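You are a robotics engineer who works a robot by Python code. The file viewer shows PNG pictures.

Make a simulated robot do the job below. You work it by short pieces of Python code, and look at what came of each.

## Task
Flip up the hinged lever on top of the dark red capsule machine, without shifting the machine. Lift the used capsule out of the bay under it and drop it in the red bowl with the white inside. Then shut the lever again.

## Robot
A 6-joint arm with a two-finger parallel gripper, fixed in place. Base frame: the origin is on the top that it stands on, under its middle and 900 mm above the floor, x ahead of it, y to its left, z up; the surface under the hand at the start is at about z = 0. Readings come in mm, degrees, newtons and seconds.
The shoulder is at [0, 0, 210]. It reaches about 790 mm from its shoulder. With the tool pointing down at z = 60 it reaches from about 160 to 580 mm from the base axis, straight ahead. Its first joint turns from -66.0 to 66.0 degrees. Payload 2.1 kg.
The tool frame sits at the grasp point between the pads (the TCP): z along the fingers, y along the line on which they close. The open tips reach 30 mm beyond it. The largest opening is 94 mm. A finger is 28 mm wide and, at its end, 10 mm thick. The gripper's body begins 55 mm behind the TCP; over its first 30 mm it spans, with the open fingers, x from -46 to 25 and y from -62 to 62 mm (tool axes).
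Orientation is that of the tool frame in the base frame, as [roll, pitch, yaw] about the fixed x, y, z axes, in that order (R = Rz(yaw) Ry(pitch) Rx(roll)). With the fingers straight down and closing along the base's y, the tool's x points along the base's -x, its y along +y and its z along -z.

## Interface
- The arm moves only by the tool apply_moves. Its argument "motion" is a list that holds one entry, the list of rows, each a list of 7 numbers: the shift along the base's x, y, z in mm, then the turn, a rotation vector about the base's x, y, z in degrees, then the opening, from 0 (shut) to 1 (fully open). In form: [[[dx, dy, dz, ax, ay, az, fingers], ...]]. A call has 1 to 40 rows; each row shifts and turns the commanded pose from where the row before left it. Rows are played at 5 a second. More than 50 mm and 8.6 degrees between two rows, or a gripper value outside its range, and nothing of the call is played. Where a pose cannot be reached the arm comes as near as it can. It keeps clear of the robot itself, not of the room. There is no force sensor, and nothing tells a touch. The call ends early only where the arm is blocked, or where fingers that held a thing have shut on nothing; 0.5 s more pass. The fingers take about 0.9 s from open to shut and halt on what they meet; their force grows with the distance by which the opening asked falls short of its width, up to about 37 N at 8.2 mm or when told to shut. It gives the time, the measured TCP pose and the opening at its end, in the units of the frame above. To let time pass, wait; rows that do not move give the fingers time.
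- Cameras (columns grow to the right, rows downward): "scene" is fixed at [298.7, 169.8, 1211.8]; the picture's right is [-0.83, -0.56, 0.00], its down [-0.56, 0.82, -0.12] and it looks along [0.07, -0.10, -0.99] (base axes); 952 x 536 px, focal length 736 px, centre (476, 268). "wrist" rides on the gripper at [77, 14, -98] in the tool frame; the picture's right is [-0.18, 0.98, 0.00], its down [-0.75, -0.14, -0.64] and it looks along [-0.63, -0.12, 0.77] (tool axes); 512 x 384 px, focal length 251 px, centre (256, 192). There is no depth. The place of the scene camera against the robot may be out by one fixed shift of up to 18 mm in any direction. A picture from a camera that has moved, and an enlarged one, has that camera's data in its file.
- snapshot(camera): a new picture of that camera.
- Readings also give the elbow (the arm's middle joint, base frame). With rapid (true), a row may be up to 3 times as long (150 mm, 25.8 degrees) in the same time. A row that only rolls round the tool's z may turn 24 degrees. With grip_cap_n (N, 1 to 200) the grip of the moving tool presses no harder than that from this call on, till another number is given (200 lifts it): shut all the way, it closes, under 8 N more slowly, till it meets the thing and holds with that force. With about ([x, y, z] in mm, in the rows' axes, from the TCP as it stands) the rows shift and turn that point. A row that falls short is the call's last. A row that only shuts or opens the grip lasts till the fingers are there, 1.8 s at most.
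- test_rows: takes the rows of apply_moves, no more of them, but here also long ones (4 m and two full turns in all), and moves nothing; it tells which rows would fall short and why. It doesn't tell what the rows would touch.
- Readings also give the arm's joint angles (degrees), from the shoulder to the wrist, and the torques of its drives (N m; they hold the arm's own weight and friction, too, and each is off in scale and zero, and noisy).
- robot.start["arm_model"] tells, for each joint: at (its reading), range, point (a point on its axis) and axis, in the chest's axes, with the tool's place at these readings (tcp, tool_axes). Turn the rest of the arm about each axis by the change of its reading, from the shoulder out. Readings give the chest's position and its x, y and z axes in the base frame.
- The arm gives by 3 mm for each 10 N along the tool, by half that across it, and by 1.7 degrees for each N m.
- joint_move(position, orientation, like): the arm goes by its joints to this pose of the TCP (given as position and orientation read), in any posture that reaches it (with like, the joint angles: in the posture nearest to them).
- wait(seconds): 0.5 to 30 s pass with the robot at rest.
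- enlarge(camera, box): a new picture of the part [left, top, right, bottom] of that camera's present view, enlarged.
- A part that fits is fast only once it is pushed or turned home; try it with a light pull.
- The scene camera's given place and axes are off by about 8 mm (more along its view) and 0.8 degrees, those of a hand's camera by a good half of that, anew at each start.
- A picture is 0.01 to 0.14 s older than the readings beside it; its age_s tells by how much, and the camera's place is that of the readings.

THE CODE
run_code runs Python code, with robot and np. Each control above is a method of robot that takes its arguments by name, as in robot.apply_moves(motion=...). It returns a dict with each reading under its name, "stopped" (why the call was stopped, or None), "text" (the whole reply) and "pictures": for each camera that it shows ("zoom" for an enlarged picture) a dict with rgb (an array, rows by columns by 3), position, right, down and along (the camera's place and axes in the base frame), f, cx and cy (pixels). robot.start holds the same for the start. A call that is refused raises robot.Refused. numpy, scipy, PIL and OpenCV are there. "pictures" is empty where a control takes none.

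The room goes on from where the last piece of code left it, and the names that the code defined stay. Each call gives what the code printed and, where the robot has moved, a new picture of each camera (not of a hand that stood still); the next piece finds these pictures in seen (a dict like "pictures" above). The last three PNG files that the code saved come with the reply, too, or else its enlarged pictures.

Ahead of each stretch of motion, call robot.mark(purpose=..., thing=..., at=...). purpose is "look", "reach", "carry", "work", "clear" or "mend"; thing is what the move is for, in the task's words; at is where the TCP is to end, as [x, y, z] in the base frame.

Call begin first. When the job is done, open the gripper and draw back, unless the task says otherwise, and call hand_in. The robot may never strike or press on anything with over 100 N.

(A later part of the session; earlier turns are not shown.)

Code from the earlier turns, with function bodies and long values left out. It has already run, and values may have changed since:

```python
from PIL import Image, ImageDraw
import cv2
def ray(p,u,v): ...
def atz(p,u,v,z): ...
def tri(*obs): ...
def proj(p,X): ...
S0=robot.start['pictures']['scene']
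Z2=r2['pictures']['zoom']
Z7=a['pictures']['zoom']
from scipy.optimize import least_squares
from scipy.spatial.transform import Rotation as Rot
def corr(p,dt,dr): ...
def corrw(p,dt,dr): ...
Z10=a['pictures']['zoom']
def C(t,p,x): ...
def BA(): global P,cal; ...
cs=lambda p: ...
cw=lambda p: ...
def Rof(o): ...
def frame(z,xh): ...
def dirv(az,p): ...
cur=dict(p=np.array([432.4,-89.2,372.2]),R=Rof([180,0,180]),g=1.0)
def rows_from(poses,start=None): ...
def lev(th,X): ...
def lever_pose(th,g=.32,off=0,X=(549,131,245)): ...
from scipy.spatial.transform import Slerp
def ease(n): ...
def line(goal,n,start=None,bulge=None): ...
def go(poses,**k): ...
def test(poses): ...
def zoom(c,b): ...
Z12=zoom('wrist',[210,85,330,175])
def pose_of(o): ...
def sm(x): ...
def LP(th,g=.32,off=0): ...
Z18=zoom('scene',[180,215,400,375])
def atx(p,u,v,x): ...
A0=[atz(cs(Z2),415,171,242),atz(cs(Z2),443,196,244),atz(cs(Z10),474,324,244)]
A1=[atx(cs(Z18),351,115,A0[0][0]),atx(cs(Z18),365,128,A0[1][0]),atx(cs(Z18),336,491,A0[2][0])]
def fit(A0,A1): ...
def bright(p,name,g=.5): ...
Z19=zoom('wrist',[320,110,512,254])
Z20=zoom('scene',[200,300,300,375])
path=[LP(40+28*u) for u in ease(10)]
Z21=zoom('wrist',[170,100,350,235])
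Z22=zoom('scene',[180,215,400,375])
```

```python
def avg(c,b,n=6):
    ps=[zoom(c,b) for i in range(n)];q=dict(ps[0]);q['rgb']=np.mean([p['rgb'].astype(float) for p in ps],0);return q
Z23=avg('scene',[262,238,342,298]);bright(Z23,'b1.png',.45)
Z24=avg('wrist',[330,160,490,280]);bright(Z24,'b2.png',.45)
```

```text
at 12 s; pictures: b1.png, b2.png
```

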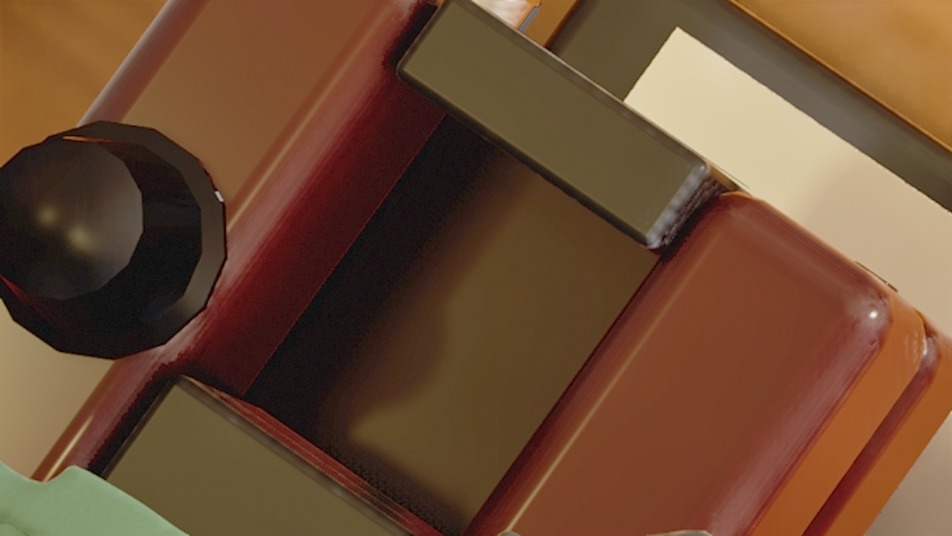

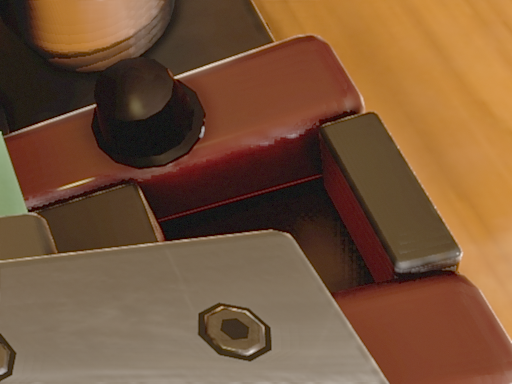

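```python
print('front block far-rear corner',tri((cs(Z23),398,72),(cw(Z24),320,128)))
print('front block near-rear corner',tri((cs(Z23),648,245),(cw(Z24),394,268)))
print('rear block far-front corner',tri((cs(Z23),178,377),(cw(Z24),135,182)))
print('floor line',atx(cs(Z23),445,112,604),atx(cs(Z23),245,397,604),atx(cw(Z24),322,176,604),atx(cw(Z24),160,220,604))
print('black thing top',tri((cs(Z23),62,219),(cw(Z24),134,90)))
print('black thing base',tri((cs(Z23),112,240),(cw(Z24),149,122)), 'glint',tri((cs(Z23),219,196),(cw(Z24),202,131)))
print(np.linalg.norm(atz(cs(Z23),112,121,233)-atz(cs(Z23),112,359,233)),np.linalg.norm(atz(cs(Z23),62,139,258)-atz(cs(Z23),62,300,258)))
A1=[atx(cs(Z22),205,268,A0[1][0]),atx(cs(Z22),307,341,558.6)]
print(A1,[np.degrees(np.arctan2(a[2]-239,321-a[1]))-1.8 for a in A1],[np.hypot(a[2]-239,321-a[1]) for a in A1])
Z25=avg('wrist',[20,50,220,230]);bright(Z25,'b1.png',.5)
bright(Z12,'b2.png',.5)
```

```text
front block far-rear corner (array([603.1, 166.7, 230.7]), [0.7, 0.7])
front block near-rear corner (array([557.2, 167. , 228.9]), [0.5, 0.5])
rear block far-front corner (array([603.5, 222.3, 230.2]), [0.7, 0.7])
floor line [604.   168.5  197.24] [604.   222.1  194.19] [604.   166.3  191.14] [604.   219.8  192.22]
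black thing top (array([625. , 211.7, 251.3]), [0.8, 0.8])
black thing base (array([624.1, 211.3, 229.3]), [0.8, 0.8]) glint (array([614.9, 197. , 229.1]), [0.6, 0.6])
35.91366650296002 23.691197156386778
[array([600.88, 263.11, 388.51]), array([558.6 , 263.46, 387.32])] [np.float64(67.03369054708327), np.float64(66.99782678155844)] [np.float64(160.32810621157125), np.float64(159.09347584677448)]
at 12 s; pictures: b1.png, b2.png
```

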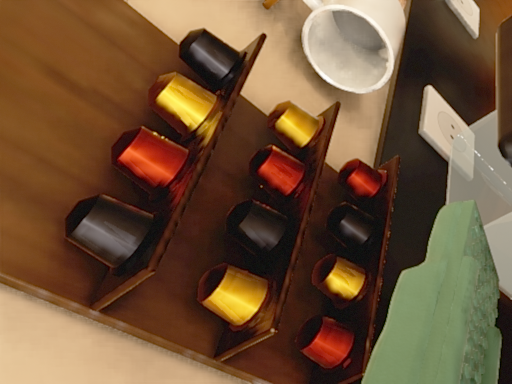

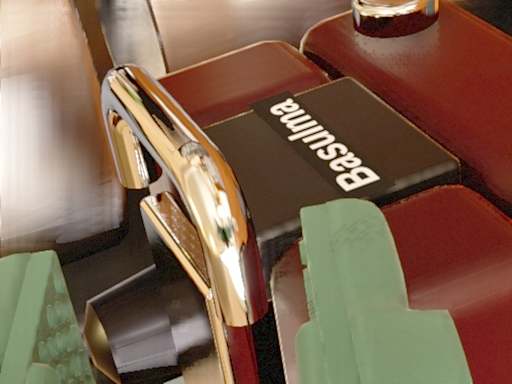

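```python
BOX=[262,222,342,282]
def gray(p):return cv2.cvtColor((255*(p['rgb']/255.)**.5).astype('uint8'),cv2.COLOR_RGB2GRAY).astype(np.float32)
Zref=zoom('scene',BOX);Gref=gray(Zref)
def shift(G,Gr,b,m=45):
    T=Gr[b[1]:b[3],b[0]:b[2]];x0,y0=max(b[0]-m,0),max(b[1]-m,0)
    M=cv2.matchTemplate(G[y0:b[3]+m,x0:b[2]+m],T,cv2.TM_CCOEFF_NORMED);_,v,_,l=cv2.minMaxLoc(M)
    return np.array([l[0]+x0-b[0],l[1]+y0-b[1]])*1000/Zref['f'],round(v,2)
def mshift():return shift(gray(zoom('scene',BOX)),Gref,(250,30,480,220))
def lever_angle():
    return None
th=68
robot.mark(purpose='work',thing='lever of the capsule machine',at=LP(86)[0].tolist())
for t2 in (72,76.5,81.3,86):
    o=go([LP(th+(t2-th)*u) for u in (.33,.67,1)]);th=t2
    s,v=mshift();print(th,'machine shift',s,v)
    if np.linalg.norm(s)>.4 or abs(o['joint torques'][0])>1.8 or o['stopped']:break
Z26=zoom('wrist',[170,100,350,235]);Z27=zoom('scene',[140,215,400,405]);bright(Z27,'b1.png',.6);bright(Z26,'b2.png',.8)
```

```text
stopped None pos [547.8, 271.4, 419.6] err [-1.2   0.47  1.45] [ 0.05 -0.14  0.1 ] w 31.4
 q [-35.4, 21.2, 0.0, 85.2, -64.7, 32.9, -93.1] tau [0.1, -9.67, -0.48, -6.92, -0.59, -0.45, -0.04]
72 machine shift [0. 0.] 1.0
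stopped None pos [549.0, 283.6, 423.0] err [ 0.   -1.61  1.55] [ 0.07 -0.01 -0.2 ] w 31.5
 q [-36.8, 23.4, 0.0, 83.8, -66.1, 34.1, -96.2] tau [0.02, -10.53, -0.31, -7.1, -0.69, -0.38, -0.06]
76.5 machine shift [0. 0.] 1.0
stopped None pos [548.8, 300.2, 423.6] err [-0.2  -0.49 -0.12] [ 0.09 -0.09 -0.12] w 31.4
 q [-38.4, 25.9, 0.0, 82.8, -67.8, 35.4, -99.4] tau [0.25, -10.89, -0.26, -6.45, -0.72, -0.33, -0.03]
81.3 machine shift [0. 0.] 1.0
stopped None pos [548.3, 315.6, 425.1] err [-0.7  -0.37  0.43] [-0.    0.1  -0.25] w 31.6
 q [-40.0, 28.6, 0.0, 81.3, -69.0, 37.0, -102.9] tau [-0.09, -10.54, -0.01, -6.96, -0.71, -0.3, -0.03]
86 machine shift [0. 0.] 1.0
at 16 s; pictures: scene, wrist, b1.png, b2.png
```

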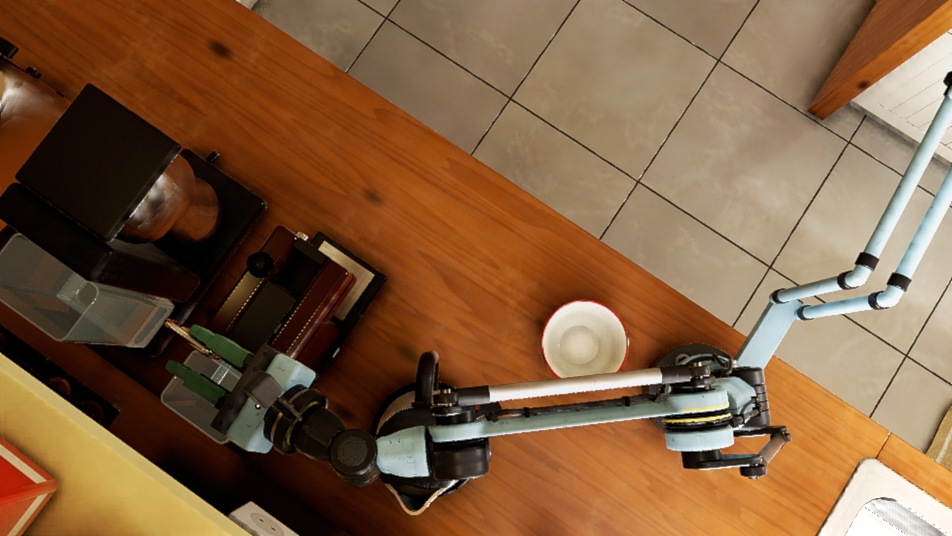

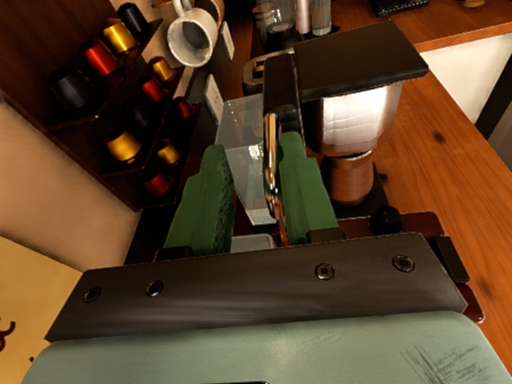

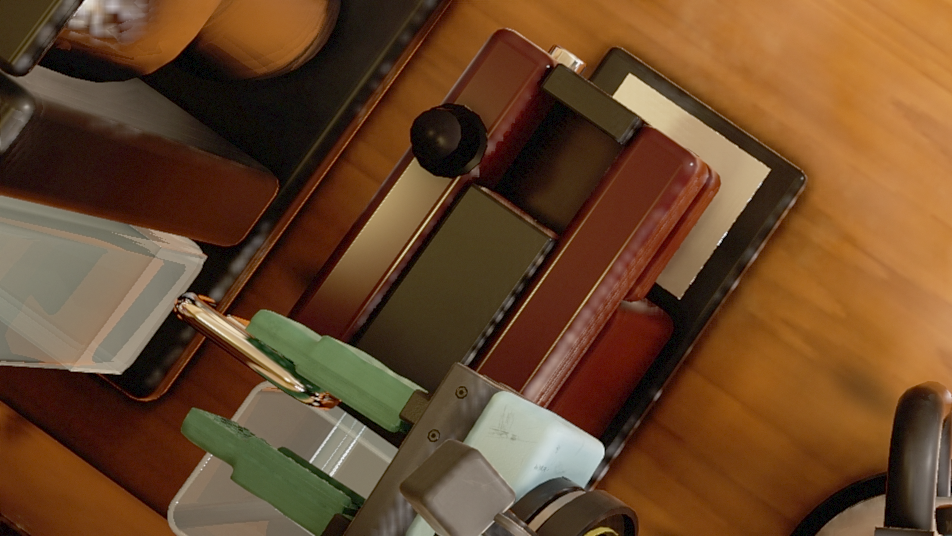

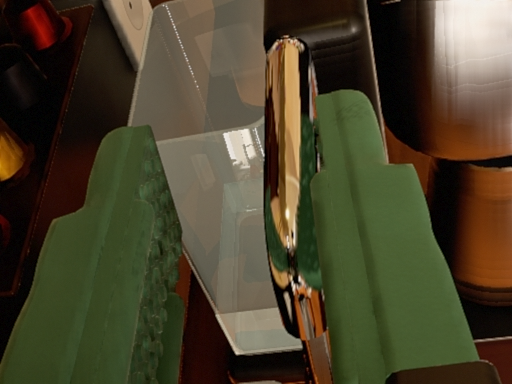

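```python
robot.mark(purpose='work',thing='lever of the capsule machine',at=LP(95.5)[0].tolist())
for t2 in (91,95.5):
    o=go([LP(th+(t2-th)*u) for u in (.33,.67,1)]);th=t2
    s,v=mshift();print(th,'machine shift',s,v)
    if np.linalg.norm(s)>.4 or abs(o['joint torques'][0])>1.8 or o['stopped']:break
Z26=zoom('wrist',[170,100,350,235]);Z27=zoom('scene',[120,215,400,425]);bright(Z27,'b1.png',.6);bright(Z26,'b2.png',.8)
```

```text
stopped None pos [548.8, 328.5, 424.9] err [-0.2  -3.75  0.59] [-0.08 -0.16 -1.  ] w 30.6
 q [-41.3, 31.3, 0.0, 80.4, -70.8, 38.7, -106.3] tau [-3.47, -9.27, -0.13, -6.71, -0.6, -1.73, -0.01]
91 machine shift [-0.3  0.3] 0.99
at 17 s; pictures: scene, wrist, b1.png, b2.png
```

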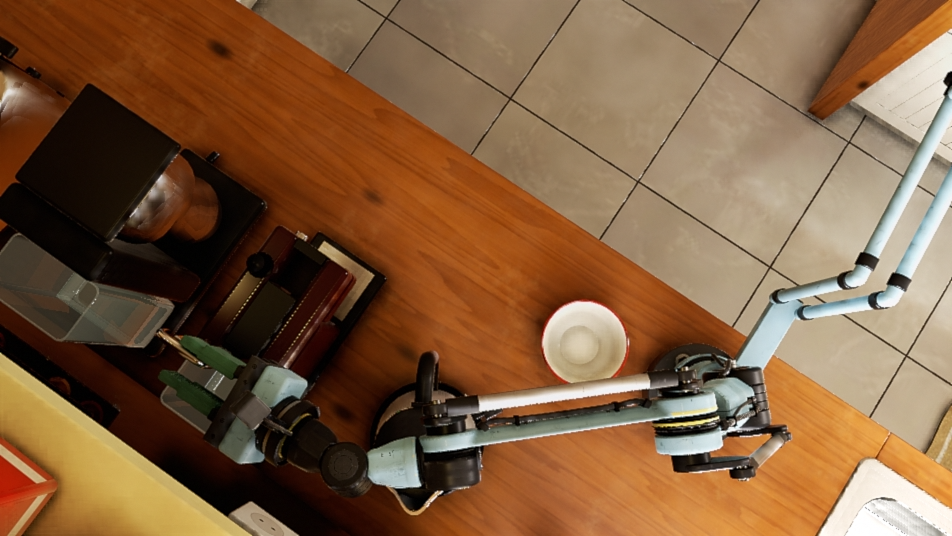

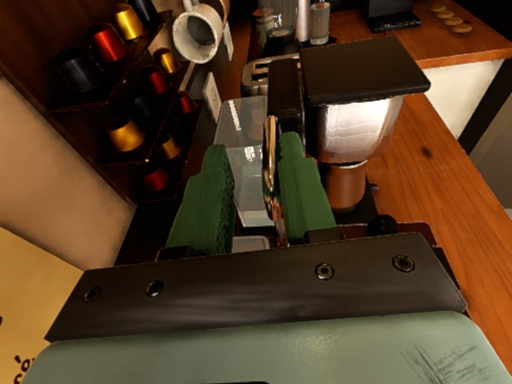

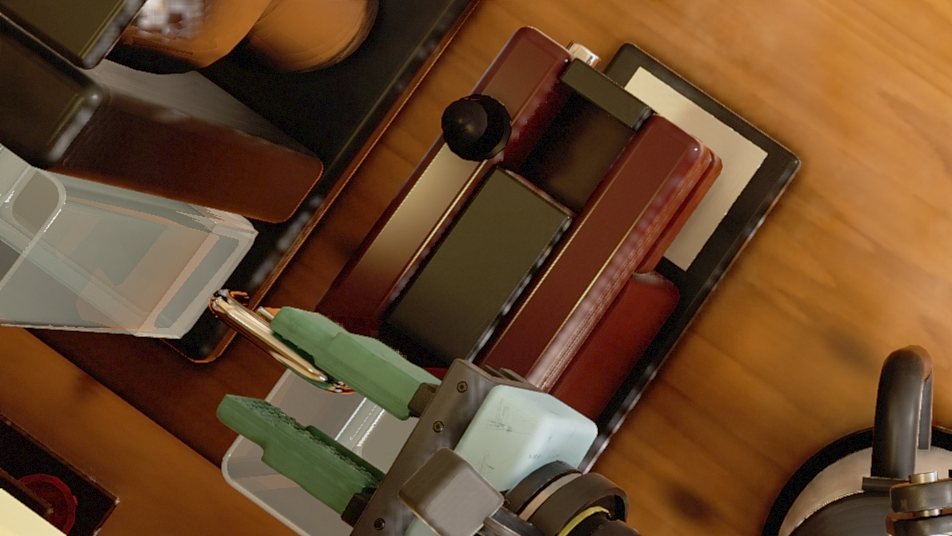

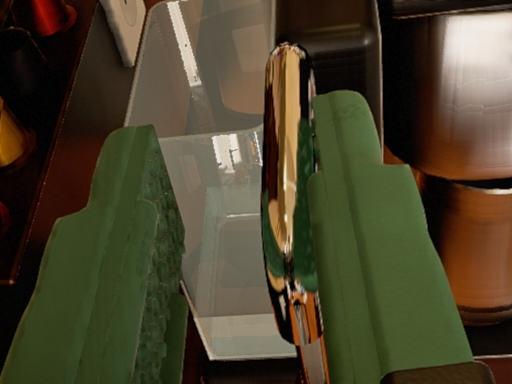

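```python
g=(cur['p']+[-4,-4,0],cur['R'],.55)
robot.mark(purpose='clear',thing='lever of the capsule machine',at=g[0].tolist())
o=go(line(g,3));print(mshift())
Z26=zoom('wrist',[170,100,350,235]);Z27=zoom('scene',[120,215,400,425]);bright(Z27,'b1.png',.6);bright(Z26,'b2.png',.8)
Z28=avg('scene',[235,240,325,305],10);bright(Z28,'b3.png',.4)
```

```text
stopped None pos [545.2, 329.6, 425.6] err [0.2  1.35 1.29] [ 0.14  0.18 -0.22] w 51.3
 q [-41.5, 30.2, 0.0, 80.7, -70.1, 38.3, -106.7] tau [0.69, -11.41, -0.25, -6.76, -0.65, -0.36, -0.1]
(array([-0.3,  0.3]), 0.99)
at 18 s; pictures: scene, wrist, b1.png, b2.png, b3.png
```

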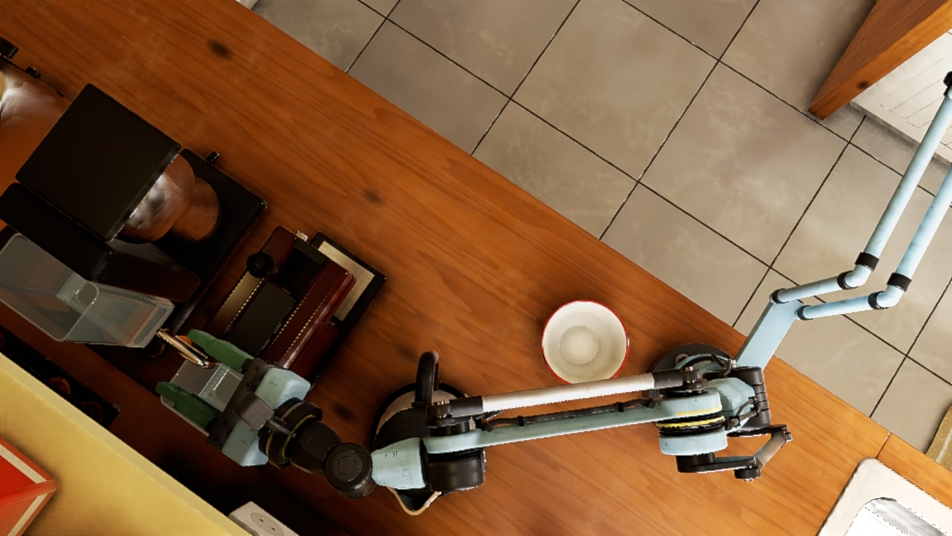

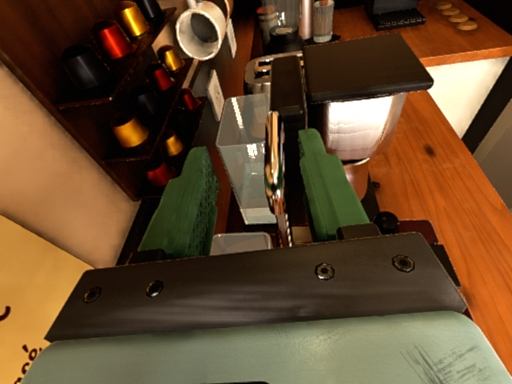

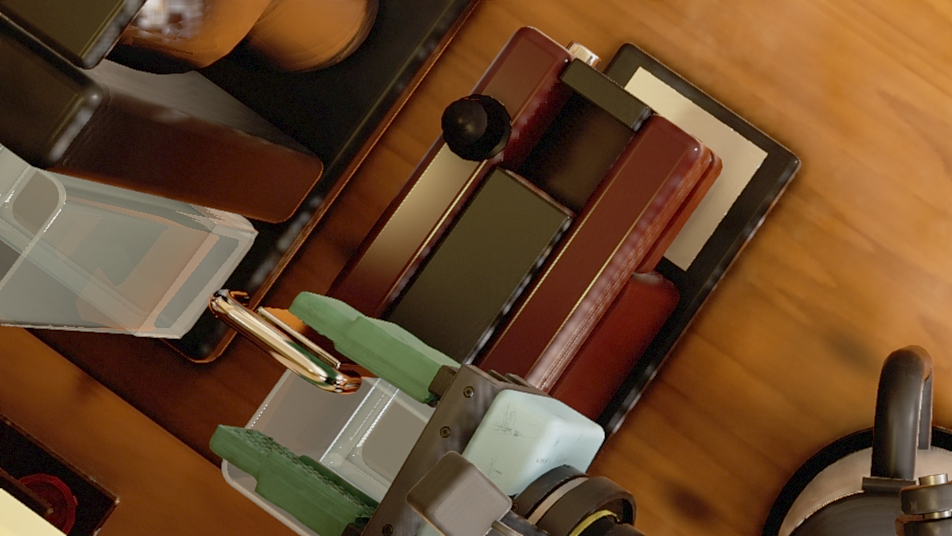

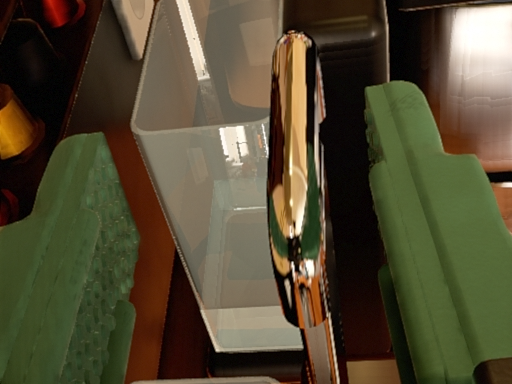

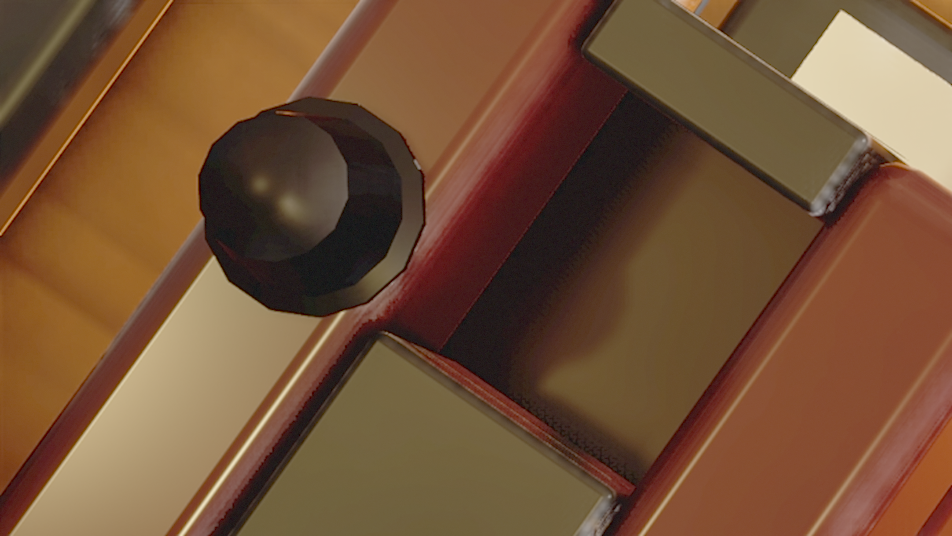

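```python
a=avg('scene',[0,280,340,536],4);bright(a,'b1.png',.45)
a=avg('scene',[0,20,400,300],4);bright(a,'b2.png',.5)
a=avg('scene',[240,250,700,536],4);bright(a,'b3.png',.5)
```

```text
at 18 s; pictures: b1.png, b2.png, b3.png
```

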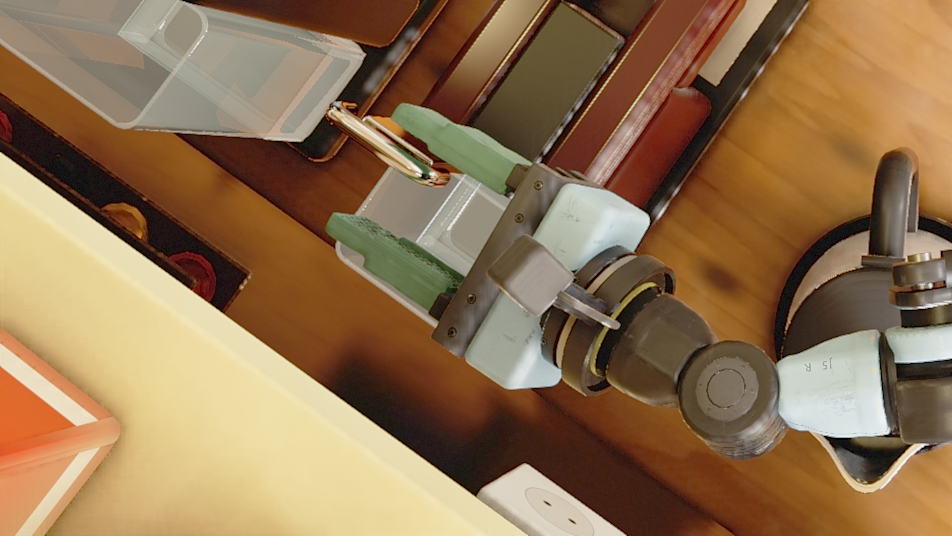

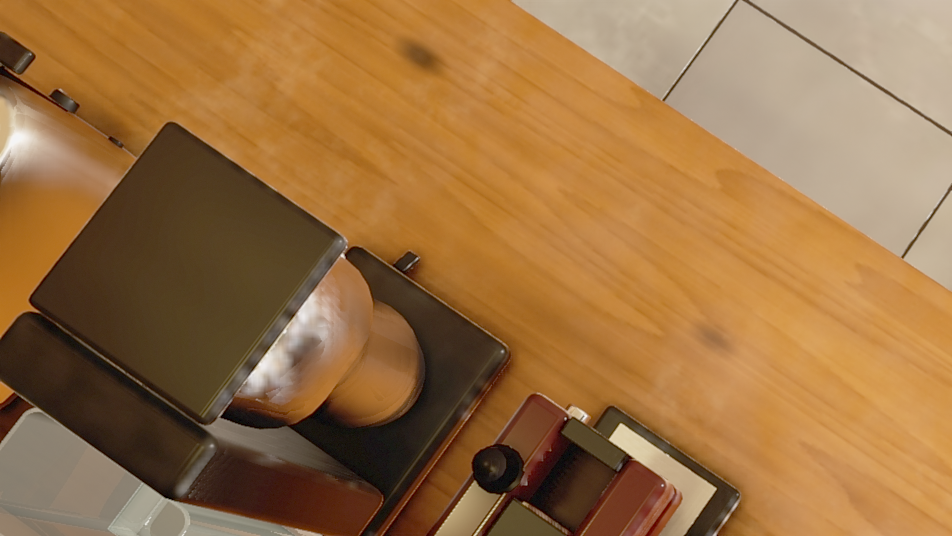

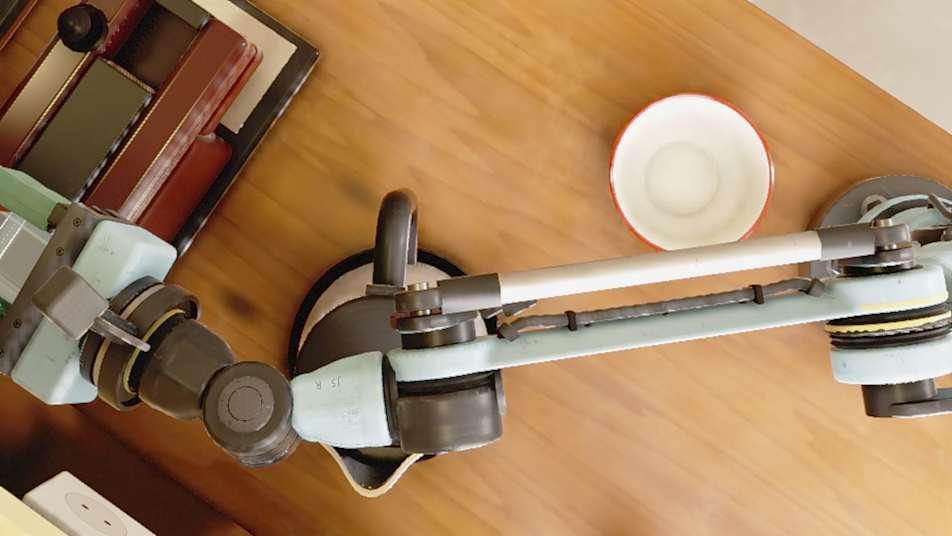

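```python
from scipy.interpolate import CubicSpline, PchipInterpolator
def spline(wps,n,start=None):
    W=[start or (cur['p'],cur['R'],cur['g'])]+list(wps)
    Pp=np.array([w[0] for w in W],float);Rb=W[0][1]
    rv=np.array([Rot.from_matrix(w[1]@Rb.T).as_rotvec() for w in W])
    d=np.hypot(np.linalg.norm(np.diff(Pp,axis=0),axis=1),150*np.linalg.norm(np.diff(rv,axis=0),axis=1))**.75
    t=np.r_[0,np.cumsum(d)];t/=t[-1]
    fp=PchipInterpolator(t,Pp);fr=PchipInterpolator(t,rv);fg=PchipInterpolator(t,[w[2] for w in W])
    return [(fp(u),Rot.from_rotvec(fr(u)).as_matrix()@Rb,float(np.clip(fg(u),0,1))) for u in ease(n)]
def boxpts(lo,hi,s=5):
    ax=[np.linspace(a,b,max(2,int((b-a)/s)+1)) for a,b in zip(lo,hi)];return np.stack(np.meshgrid(*ax),-1).reshape(-1,3)
def hand(p,R,g):
    h=max(g*94,0)/2
    pts=[boxpts([-14,h,6],[14,h+10,30],3),boxpts([-14,-h-10,6],[14,-h,30],3),boxpts([-16,h,-55],[16,h+18,6]),boxpts([-16,-h-18,-55],[16,-h,6]),
         boxpts([-46,-62,-110],[25,62,-55],8),boxpts([60,-3,-115],[95,32,-80],8),boxpts([-42,-42,-235],[42,42,-110],12)]
    return np.concatenate(pts)@R.T+p
OB={'lever':([544,311,232],[615,326,429]),'machine':([518,149,0],[642,435,230]),'capsule':([609,196,229],[640,227,256]),'other':([745,120,0],[910,430,340]),'kettle':([225,235,0],[385,400,225]),'khandle':([335,175,0],[390,260,220])}
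def clear(poses,names=None,g=None):
    for k in names or OB:
        lo,hi=map(np.array,OB[k]);ds=[]
        for q in poses:
            X=hand(q[0],q[1],q[2] if g is None else g);ds.append(np.linalg.norm(np.maximum(0,np.maximum(lo-X,X-hi)),axis=1).min())
        print(k,round(min(ds),1),'row',int(np.argmin(ds)),end='; ')
    print()
Rg=frame(dirv(12,42),[0,0,1])
CAP=np.array([624.5,211.5,229.5])
def grasp_pose(CAP):
    u=dirv(12,0);corner=CAP+u*4+[0,0,2.5]
    return corner+14*Rg[:,0]-30*Rg[:,2]
G=grasp_pose(CAP);print(G)
preg=(G-55*Rg[:,2]+[0,0,8],Rg,.55);print(preg[0])
sl=Slerp([0,1],Rot.from_matrix([cur['R'],Rg]))
path=spline([(np.array([503,320,428.]),sl(.05).as_matrix(),.55),(np.array([497,255,390.]),sl(.45).as_matrix(),.55),(np.array([530,200,338.]),sl(.9).as_matrix(),.55),preg],18)
clear(path);test(path+[(G,Rg,.55)])
print(np.abs(np.array(rows_from(path))).max(0))
```

```text
[615.77 209.64 262.48]
[575.79 201.15 307.28]
lever 5.6 row 0; machine 46.8 row 17; capsule 31.1 row 17; other 130.8 row 17; kettle 127.0 row 12; khandle 128.5 row 13; 
every row is in reach
[12.64 21.83 14.14  0.48  4.08  0.87  0.55]
at 18 s; pictures: scene, wrist
```

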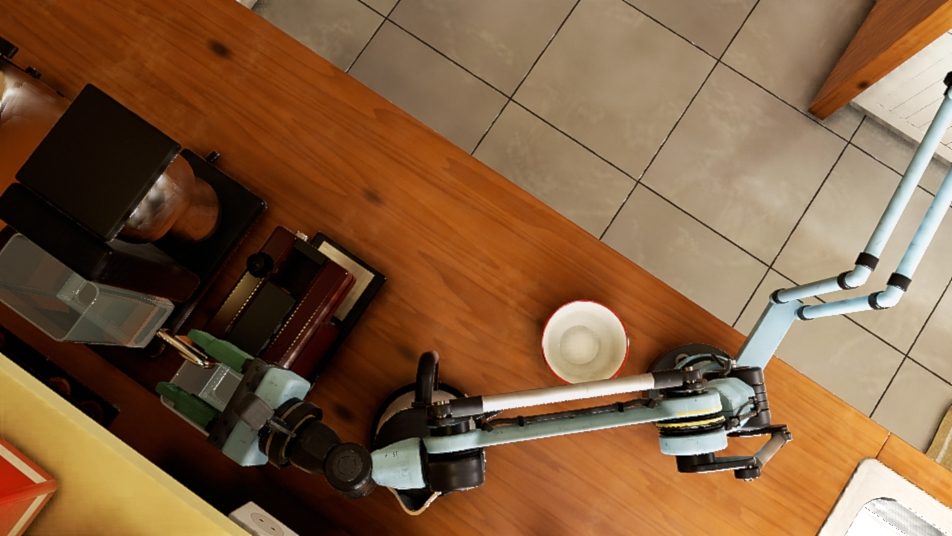

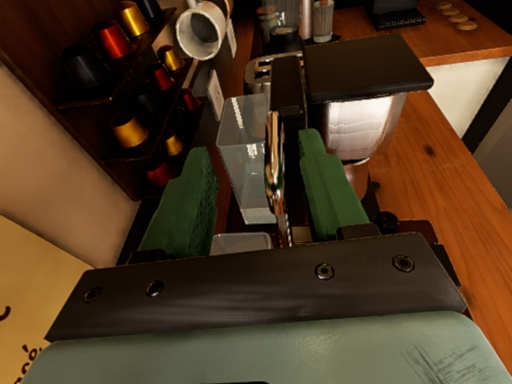

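```python
lever_open_pose=(cur['p'].copy(),cur['R'].copy(),cur['g'])
robot.mark(purpose='reach',thing='used capsule',at=preg[0].tolist())
o=go(path);print(mshift())
Z29=avg('wrist',[166,100,366,250],5);bright(Z29,'b1.png',.45)
Z30=avg('scene',[220,215,380,335],3);bright(Z30,'b2.png',.5)
print(proj(cw(Z29),CAP),proj(cw(Z29),CAP+[0,0,22]))
c=proj(cw(robot.snapshot(camera='wrist')['pictures']['wrist']),CAP+[0,0,10]);print(c)
Z31=avg('wrist',[int(c[0]-42),int(c[1]-32),int(c[0]+43),int(c[1]+32)],6);bright(Z31,'b3.png',.45)
```

```text
stopped None pos [576.9, 200.5, 309.1] err [ 1.11 -0.65  1.82] [0.18 0.14 0.12] w 51.3
 q [-21.4, 27.7, 0.0, 88.1, -10.0, 42.9, -166.2] tau [0.34, -10.59, -0.39, -6.84, -0.12, -0.79, -0.08]
(array([-0.15,  0.3 ]), 0.74)
[242.67 110.95] [233.72  86.42]
[259.3  139.25]
at 22 s; pictures: scene, wrist, b1.png, b2.png, b3.png
```

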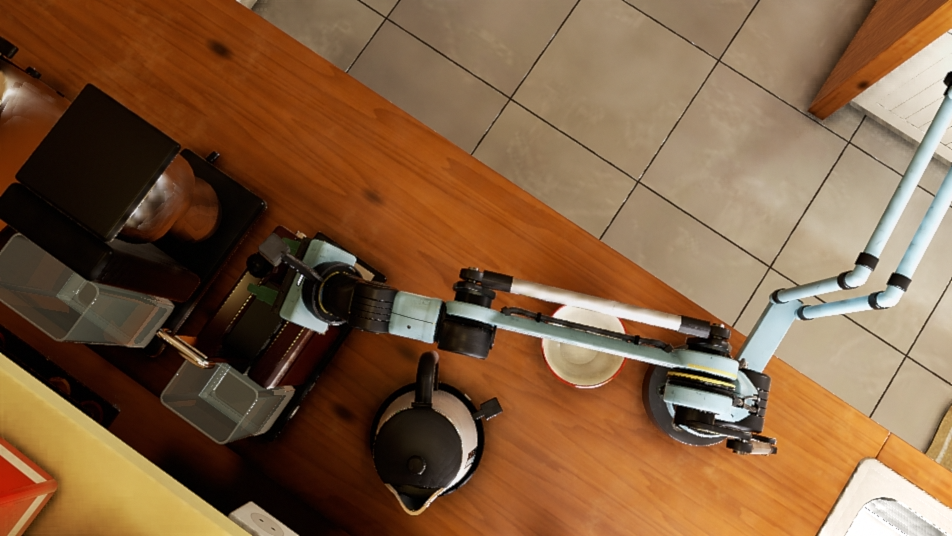

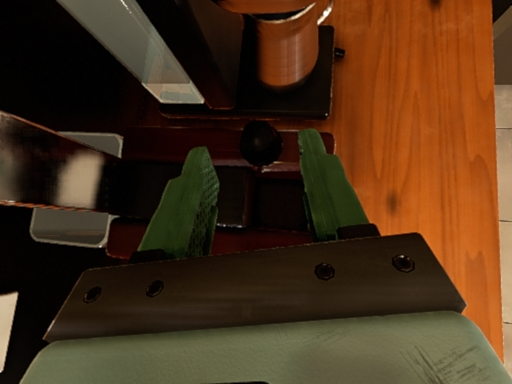

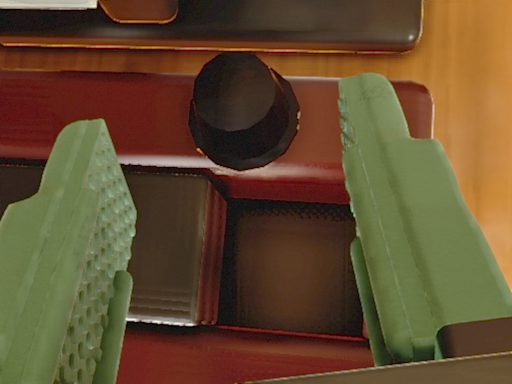

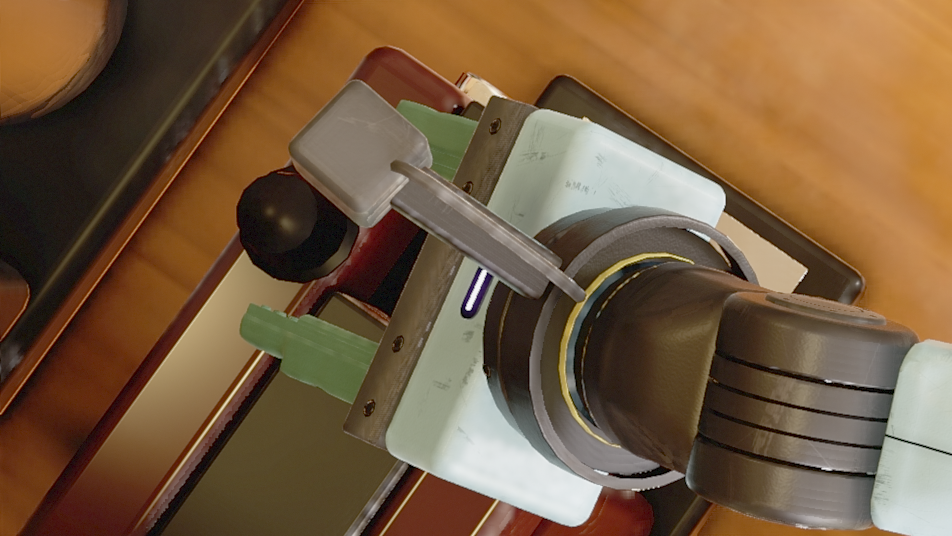

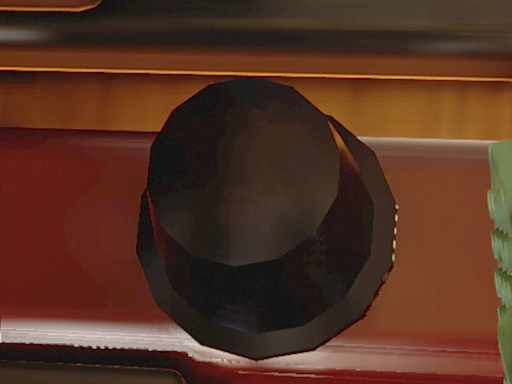

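```python
b,e=tri((cs(Z28),320,207),(cw(Z31),267,231));t,e2=tri((cs(Z28),273,187),(cw(Z31),244,171));print(b,e,t,e2)
CAP=np.array([(b[0]+t[0]+2*624.5)/4,(b[1]+t[1])/2,230.]);G=grasp_pose(CAP);print(CAP,G)
assert np.linalg.norm(CAP-[624.5,211.5,230])<3
path=line((G,Rg,.5),8);clear(path,['machine','lever'])
robot.mark(purpose='reach',thing='used capsule',at=G.tolist())
o=go(path)
Z32=avg('wrist',[176,100,346,228],4);bright(Z32,'b1.png',.45)
print(proj(cw(Z32),CAP),proj(cw(Z32),CAP+[0,0,22]))
```

```text
[629.  213.4 212.2] [0.8, 0.8] [630.8 214.2 232.5] [0.7, 0.7]
[627.2 213.8 230. ] [618.47 211.94 262.98]
Traceback (most recent call last):
  File "code22", line 4, in <module>
    assert np.linalg.norm(CAP-[624.5,211.5,230])<3
           ^^^^^^^^^^^^^^^^^^^^^^^^^^^^^^^^^^^^^^^
AssertionError
at 22 s; pictures: none, as the robot has not moved
```

```python
print(atz(cs(Z28),320,207,230),atz(cw(Z31),267,231,230),atz(cs(Z28),273,187,252),atz(cw(Z31),244,171,252))
print('side view tip',atx(cw(Z12),84,335,624.5),'shoulder',atx(cw(Z12),100,345,624.5),'base',atx(cw(Z12),190,325,624.5))
print(tri((cs(Z28),320,207),(cw(Z31),267,231),(cw(Z24),149,122)))
print(tri((cs(Z28),273,187),(cw(Z31),244,171),(cw(Z24),134,90),(cw(Z12),100,345)))
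def overlay(p,name,pts,g=.45):
    im=Image.fromarray((255*(p['rgb']/255.)**g).astype('uint8'));d=ImageDraw.Draw(im)
    for X in pts:
        u,v=proj(p,X);d.ellipse([u-1,v-1,u+1,v+1],fill=(0,255,255))
    im.save(name)
CAP=np.array([624.,211.7,230.])
ring=lambda c,r:[c+r*np.array([np.cos(a),np.sin(a),0]) for a in np.linspace(0,6.28,25)]
pts=ring(CAP,18)+ring(CAP+[0,0,22],12)
overlay(cw(Z12),'b1.png',pts);overlay(cw(Z19),'b2.png',pts);overlay(cw(Z31),'b3.png',pts)
```

```text
[624.13 212.4  230.  ] [622.49 210.83 230.  ] [625.13 212.79 252.  ] [622.97 211.15 252.  ]
side view tip [624.5  207.78 262.83] shoulder [624.5  212.69 259.55] base [624.5  217.25 234.2 ]
(array([623. , 211.2, 230.9]), [1.4, 0.9, 0.7])
(array([621.2, 210.9, 259.4]), [2.0, 1.3, 1.1, 0.7])
at 22 s; pictures: b1.png, b2.png, b3.png
```

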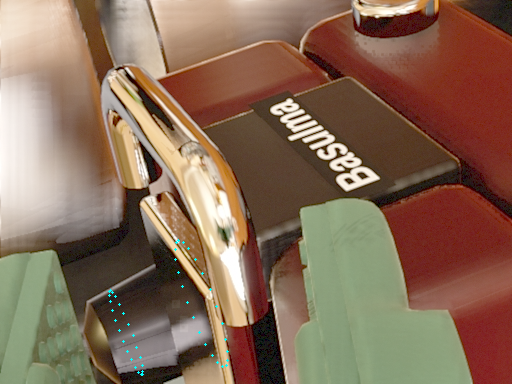

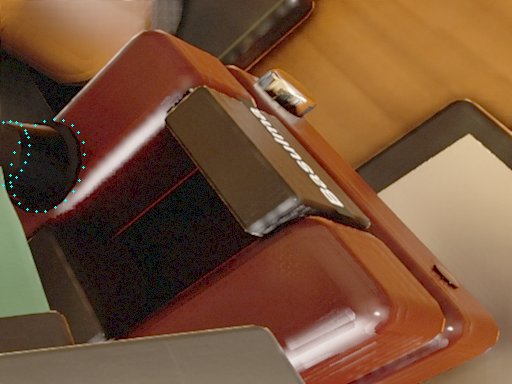

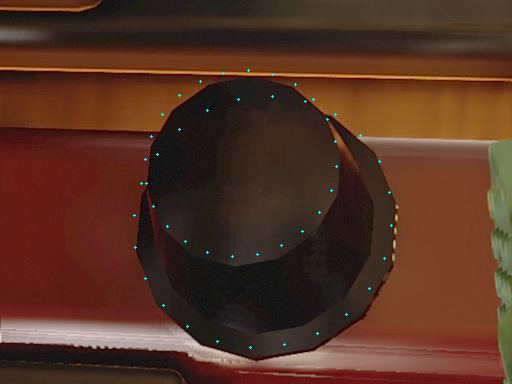

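```python
CAP=np.array([622.,211.,231.5]);G=grasp_pose(CAP)+[-1,0,0];print(G)
path=line((G,Rg,.5),8);clear(path,['machine','lever'])
robot.mark(purpose='reach',thing='used capsule',at=G.tolist())
o=go(path)
Z32=avg('wrist',[176,100,346,228],4);overlay(cw(Z32),'b1.png',ring(CAP,18)+ring(CAP+[0,0,28],12))
```

```text
[612.27 209.14 264.48]
machine 4.0 row 7; lever 46.2 row 7; 
stopped None pos [611.4, 210.0, 265.2] err [-0.87  0.86  0.72] [ 0.09 -0.08 -0.03] w 48.4
 q [-20.9, 37.5, 0.0, 92.7, -9.7, 42.7, -166.8] tau [0.18, -11.08, -0.29, -6.0, -0.14, -0.21, 0.01]
at 24 s; pictures: scene, wrist, b1.png
```

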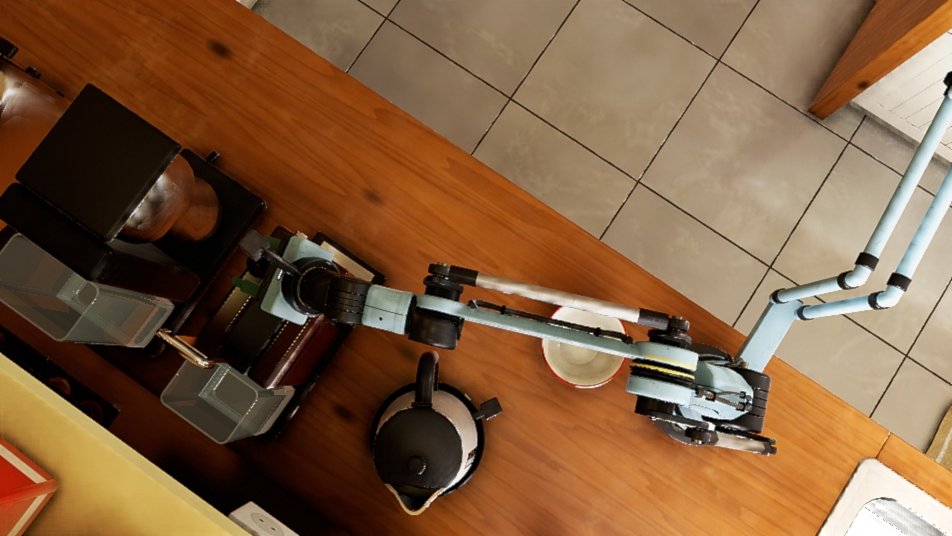

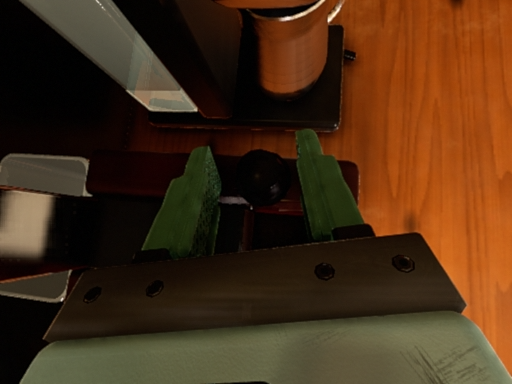

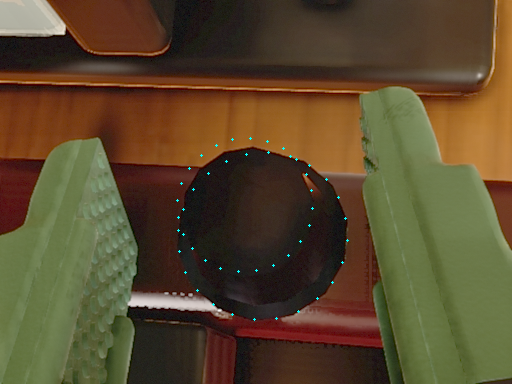

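```python
o=go([(cur['p'],cur['R'],0.)],grip_cap_n=10)
assert 20<o['width']<38
up=(cur['p']+[-2,0,10],cur['R'],0.)
robot.mark(purpose='carry',thing='used capsule',at=up[0].tolist())
o=go(line(up,3))
Z33=avg('wrist',[176,100,346,228],4);bright(Z33,'b1.png',.45)
print(shift(gray(robot.snapshot(camera='scene')['pictures']['scene']),gray(S0),(165,385,290,445),10)[0]*Zref['f']/1000)
```

```text
stopped None pos [611.7, 210.4, 265.4] err [-0.57  1.26  0.92] [-0.28  0.04  0.1 ] w 34.0
 q [-21.0, 37.7, 0.0, 92.5, -10.1, 42.8, -166.7] tau [0.56, -11.13, -0.08, -6.17, -0.25, -0.1, 0.01]
stopped None pos [610.5, 209.7, 275.3] err [0.23 0.56 0.82] [-0.3   0.14  0.  ] w 26.8
 q [-21.1, 37.3, 0.0, 90.6, -10.1, 43.0, -166.6] tau [0.59, -12.53, -0.27, -6.62, -0.15, -0.82, -0.1]
[0. 0.]
at 27 s; pictures: scene, wrist, b1.png
```

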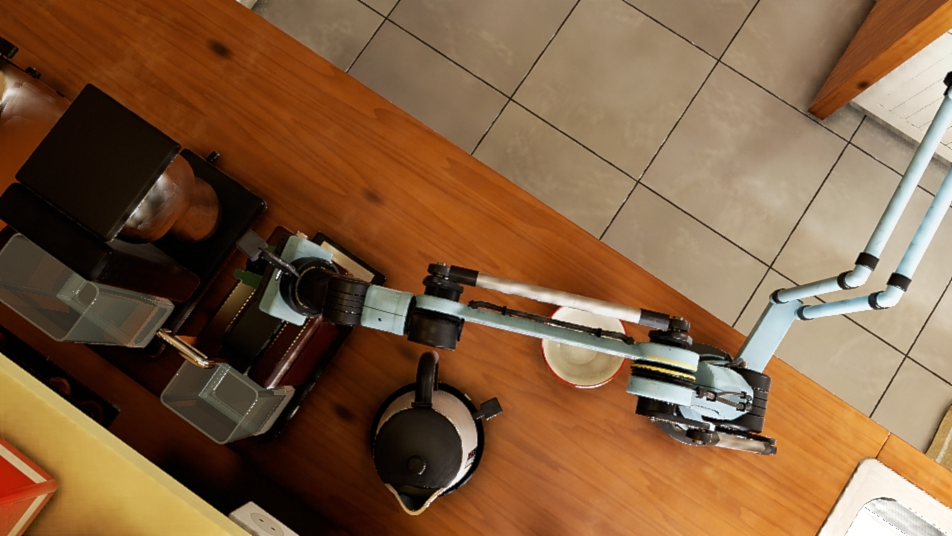

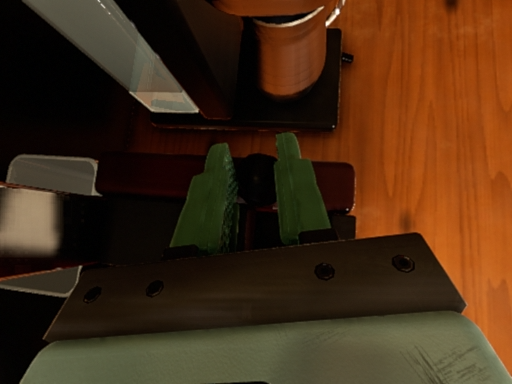

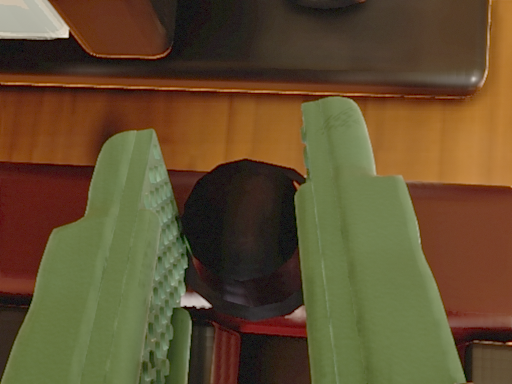

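```python
up=(cur['p']+[-5,-2,12],cur['R'],0.)
robot.mark(purpose='carry',thing='used capsule',at=up[0].tolist())
o=go(line(up,3))
Z34=avg('wrist',[176,100,346,228],4);bright(Z34,'b1.png',.45)
Z35=avg('scene',[220,215,340,305],3);bright(Z35,'b2.png',.5)
```

```text
stopped None pos [606.6, 208.0, 287.7] err [1.33 0.86 1.22] [-0.22  0.06 -0.02] w 26.8
 q [-20.9, 36.0, 0.0, 88.6, -10.0, 43.0, -166.8] tau [0.35, -11.93, -0.26, -6.88, -0.17, -0.74, -0.02]
at 28 s; pictures: scene, wrist, b1.png, b2.png
```

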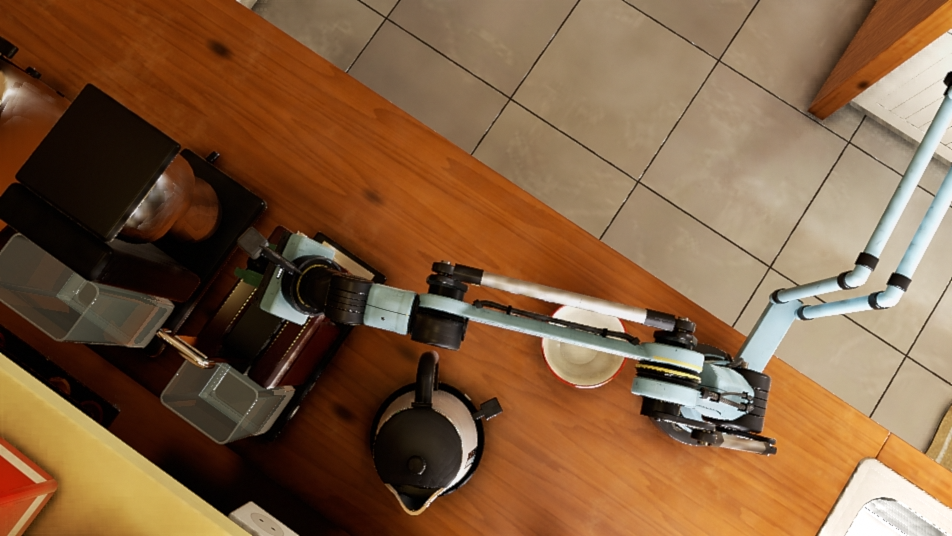

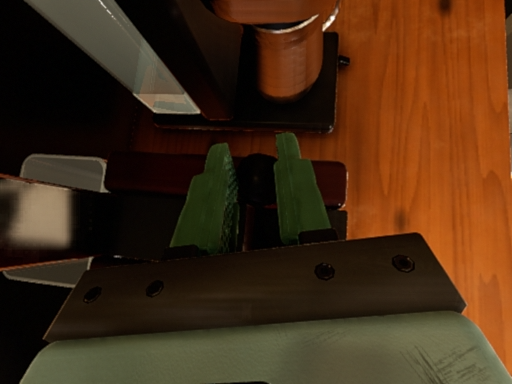

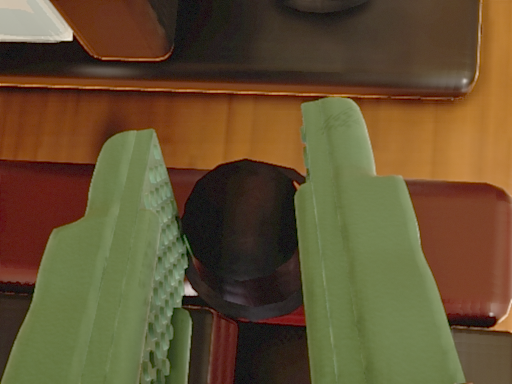

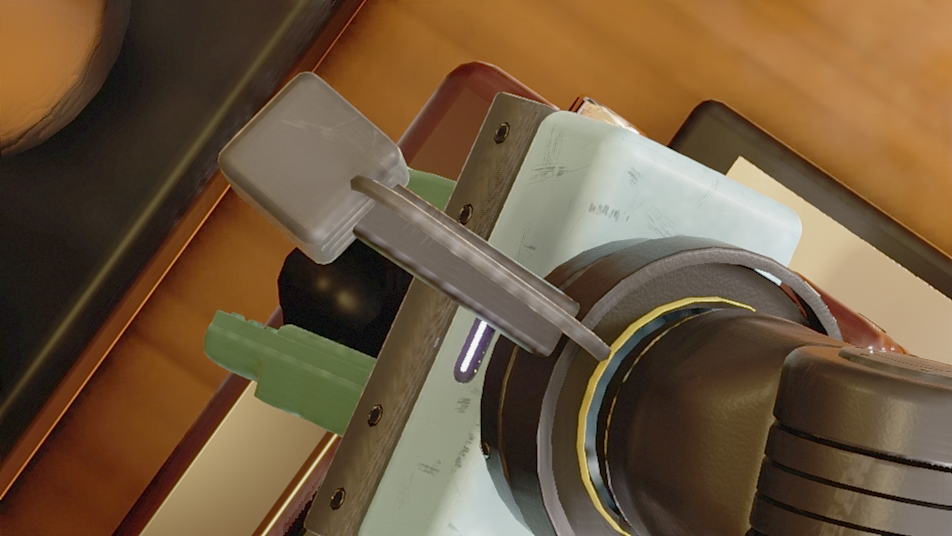

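```python
print(atz(cs(Z7),476,262,65),atz(cs(Z7),448,267,5))
B=atz(cs(Z7),476,262,65)
def Rap(az,p):return frame(dirv(az,p),dirv(az,p-90))
Rb=Rap(-7,88)
over=(np.array([B[0]+12,B[1]-1,150.]),Rb,0.)
path=spline([(np.array([545,165,312.]),Rap(6,47),0.),(np.array([400,85,292.]),Rap(-2,62),0.),(np.array([255,46,222.]),Rap(-6,81),0.),over],22)
clear(path,['machine','lever','kettle','khandle']);print(np.abs(np.array(rows_from(path))).max(0))
t=robot.test_rows(motion=[rows_from(path+[(over[0]-[0,0,75],Rb,0.)])])['text'];print(t)
assert t.startswith('every row')
robot.mark(purpose='carry',thing='used capsule',at=over[0].tolist())
o=go(path)
Z36=zoom('wrist',[106,40,406,265]);overlay(cw(Z36),'b1.png',ring(B,68)+ring(B-[0,0,60],31),.8)
```

```text
[192.08  37.16  65.  ] [192.65  37.58   5.  ]
machine 27.3 row 0; lever 49.5 row 0; kettle 113.1 row 7; khandle 90.3 row 10; 
[33.63 17.99 16.68  0.32  4.38  1.76  0.  ]
every row is in reach
stopped None pos [204.8, 36.5, 149.5] err [ 0.72  0.34 -0.5 ] [-0.07  0.21 -0.2 ] w 26.8
 q [-10.7, -33.6, 0.0, 106.8, -0.5, 88.3, -162.1] tau [0.29, -1.85, -0.1, -5.89, 0.04, -0.01, -0.05]
at 32 s; pictures: scene, wrist, b1.png
```

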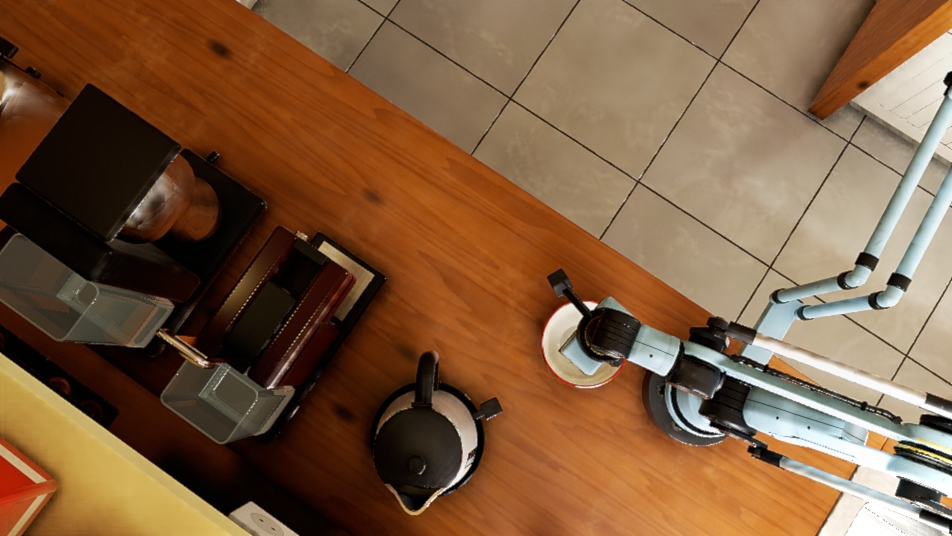

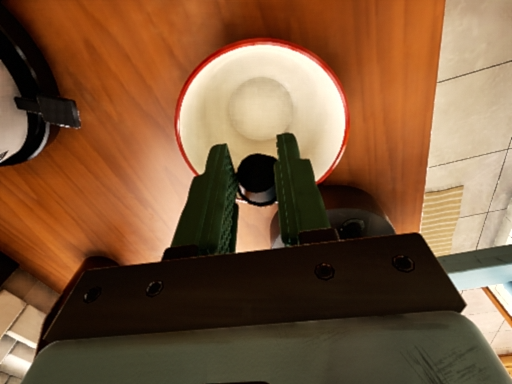

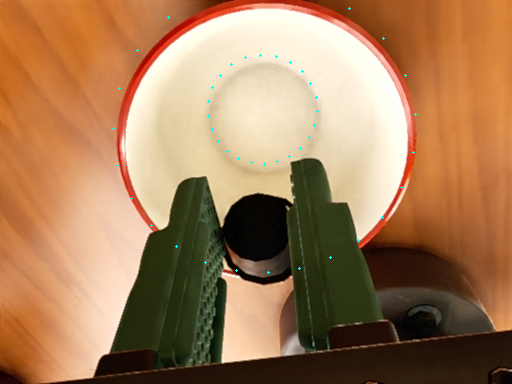

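```python
low=(over[0]+[-3,-1,-75],Rb,0.)
robot.mark(purpose='carry',thing='used capsule',at=low[0].tolist())
o=go(line(low,7))
robot.mark(purpose='clear',thing='used capsule',at=low[0].tolist())
o=go([(low[0],Rb,.48)])
Z37=zoom('wrist',[106,60,406,285])
Z38=avg('scene',[130,215,400,450],3);bright(Z38,'b1.png',.55);bright(Z37,'b2.png',1)
print(mshift())
```

```text
stopped None pos [199.3, 34.7, 75.5] err [-1.78 -0.46  0.5 ] [ 0.14  0.29 -0.2 ] w 26.8
 q [-10.3, -18.7, 0.0, 134.7, -0.5, 88.3, -162.5] tau [0.39, -2.5, -0.27, -4.96, -0.04, -0.07, -0.03]
stopped None pos [199.4, 34.7, 75.6] err [-1.68 -0.46  0.6 ] [ 0.14  0.29 -0.2 ] w 44.7
 q [-10.3, -18.7, 0.0, 134.6, -0.5, 88.3, -162.5] tau [0.03, -2.4, -0.4, -4.75, -0.04, -0.05, -0.08]
(array([-0.3,  0.3]), 0.99)
at 35 s; pictures: scene, wrist, b1.png, b2.png
```

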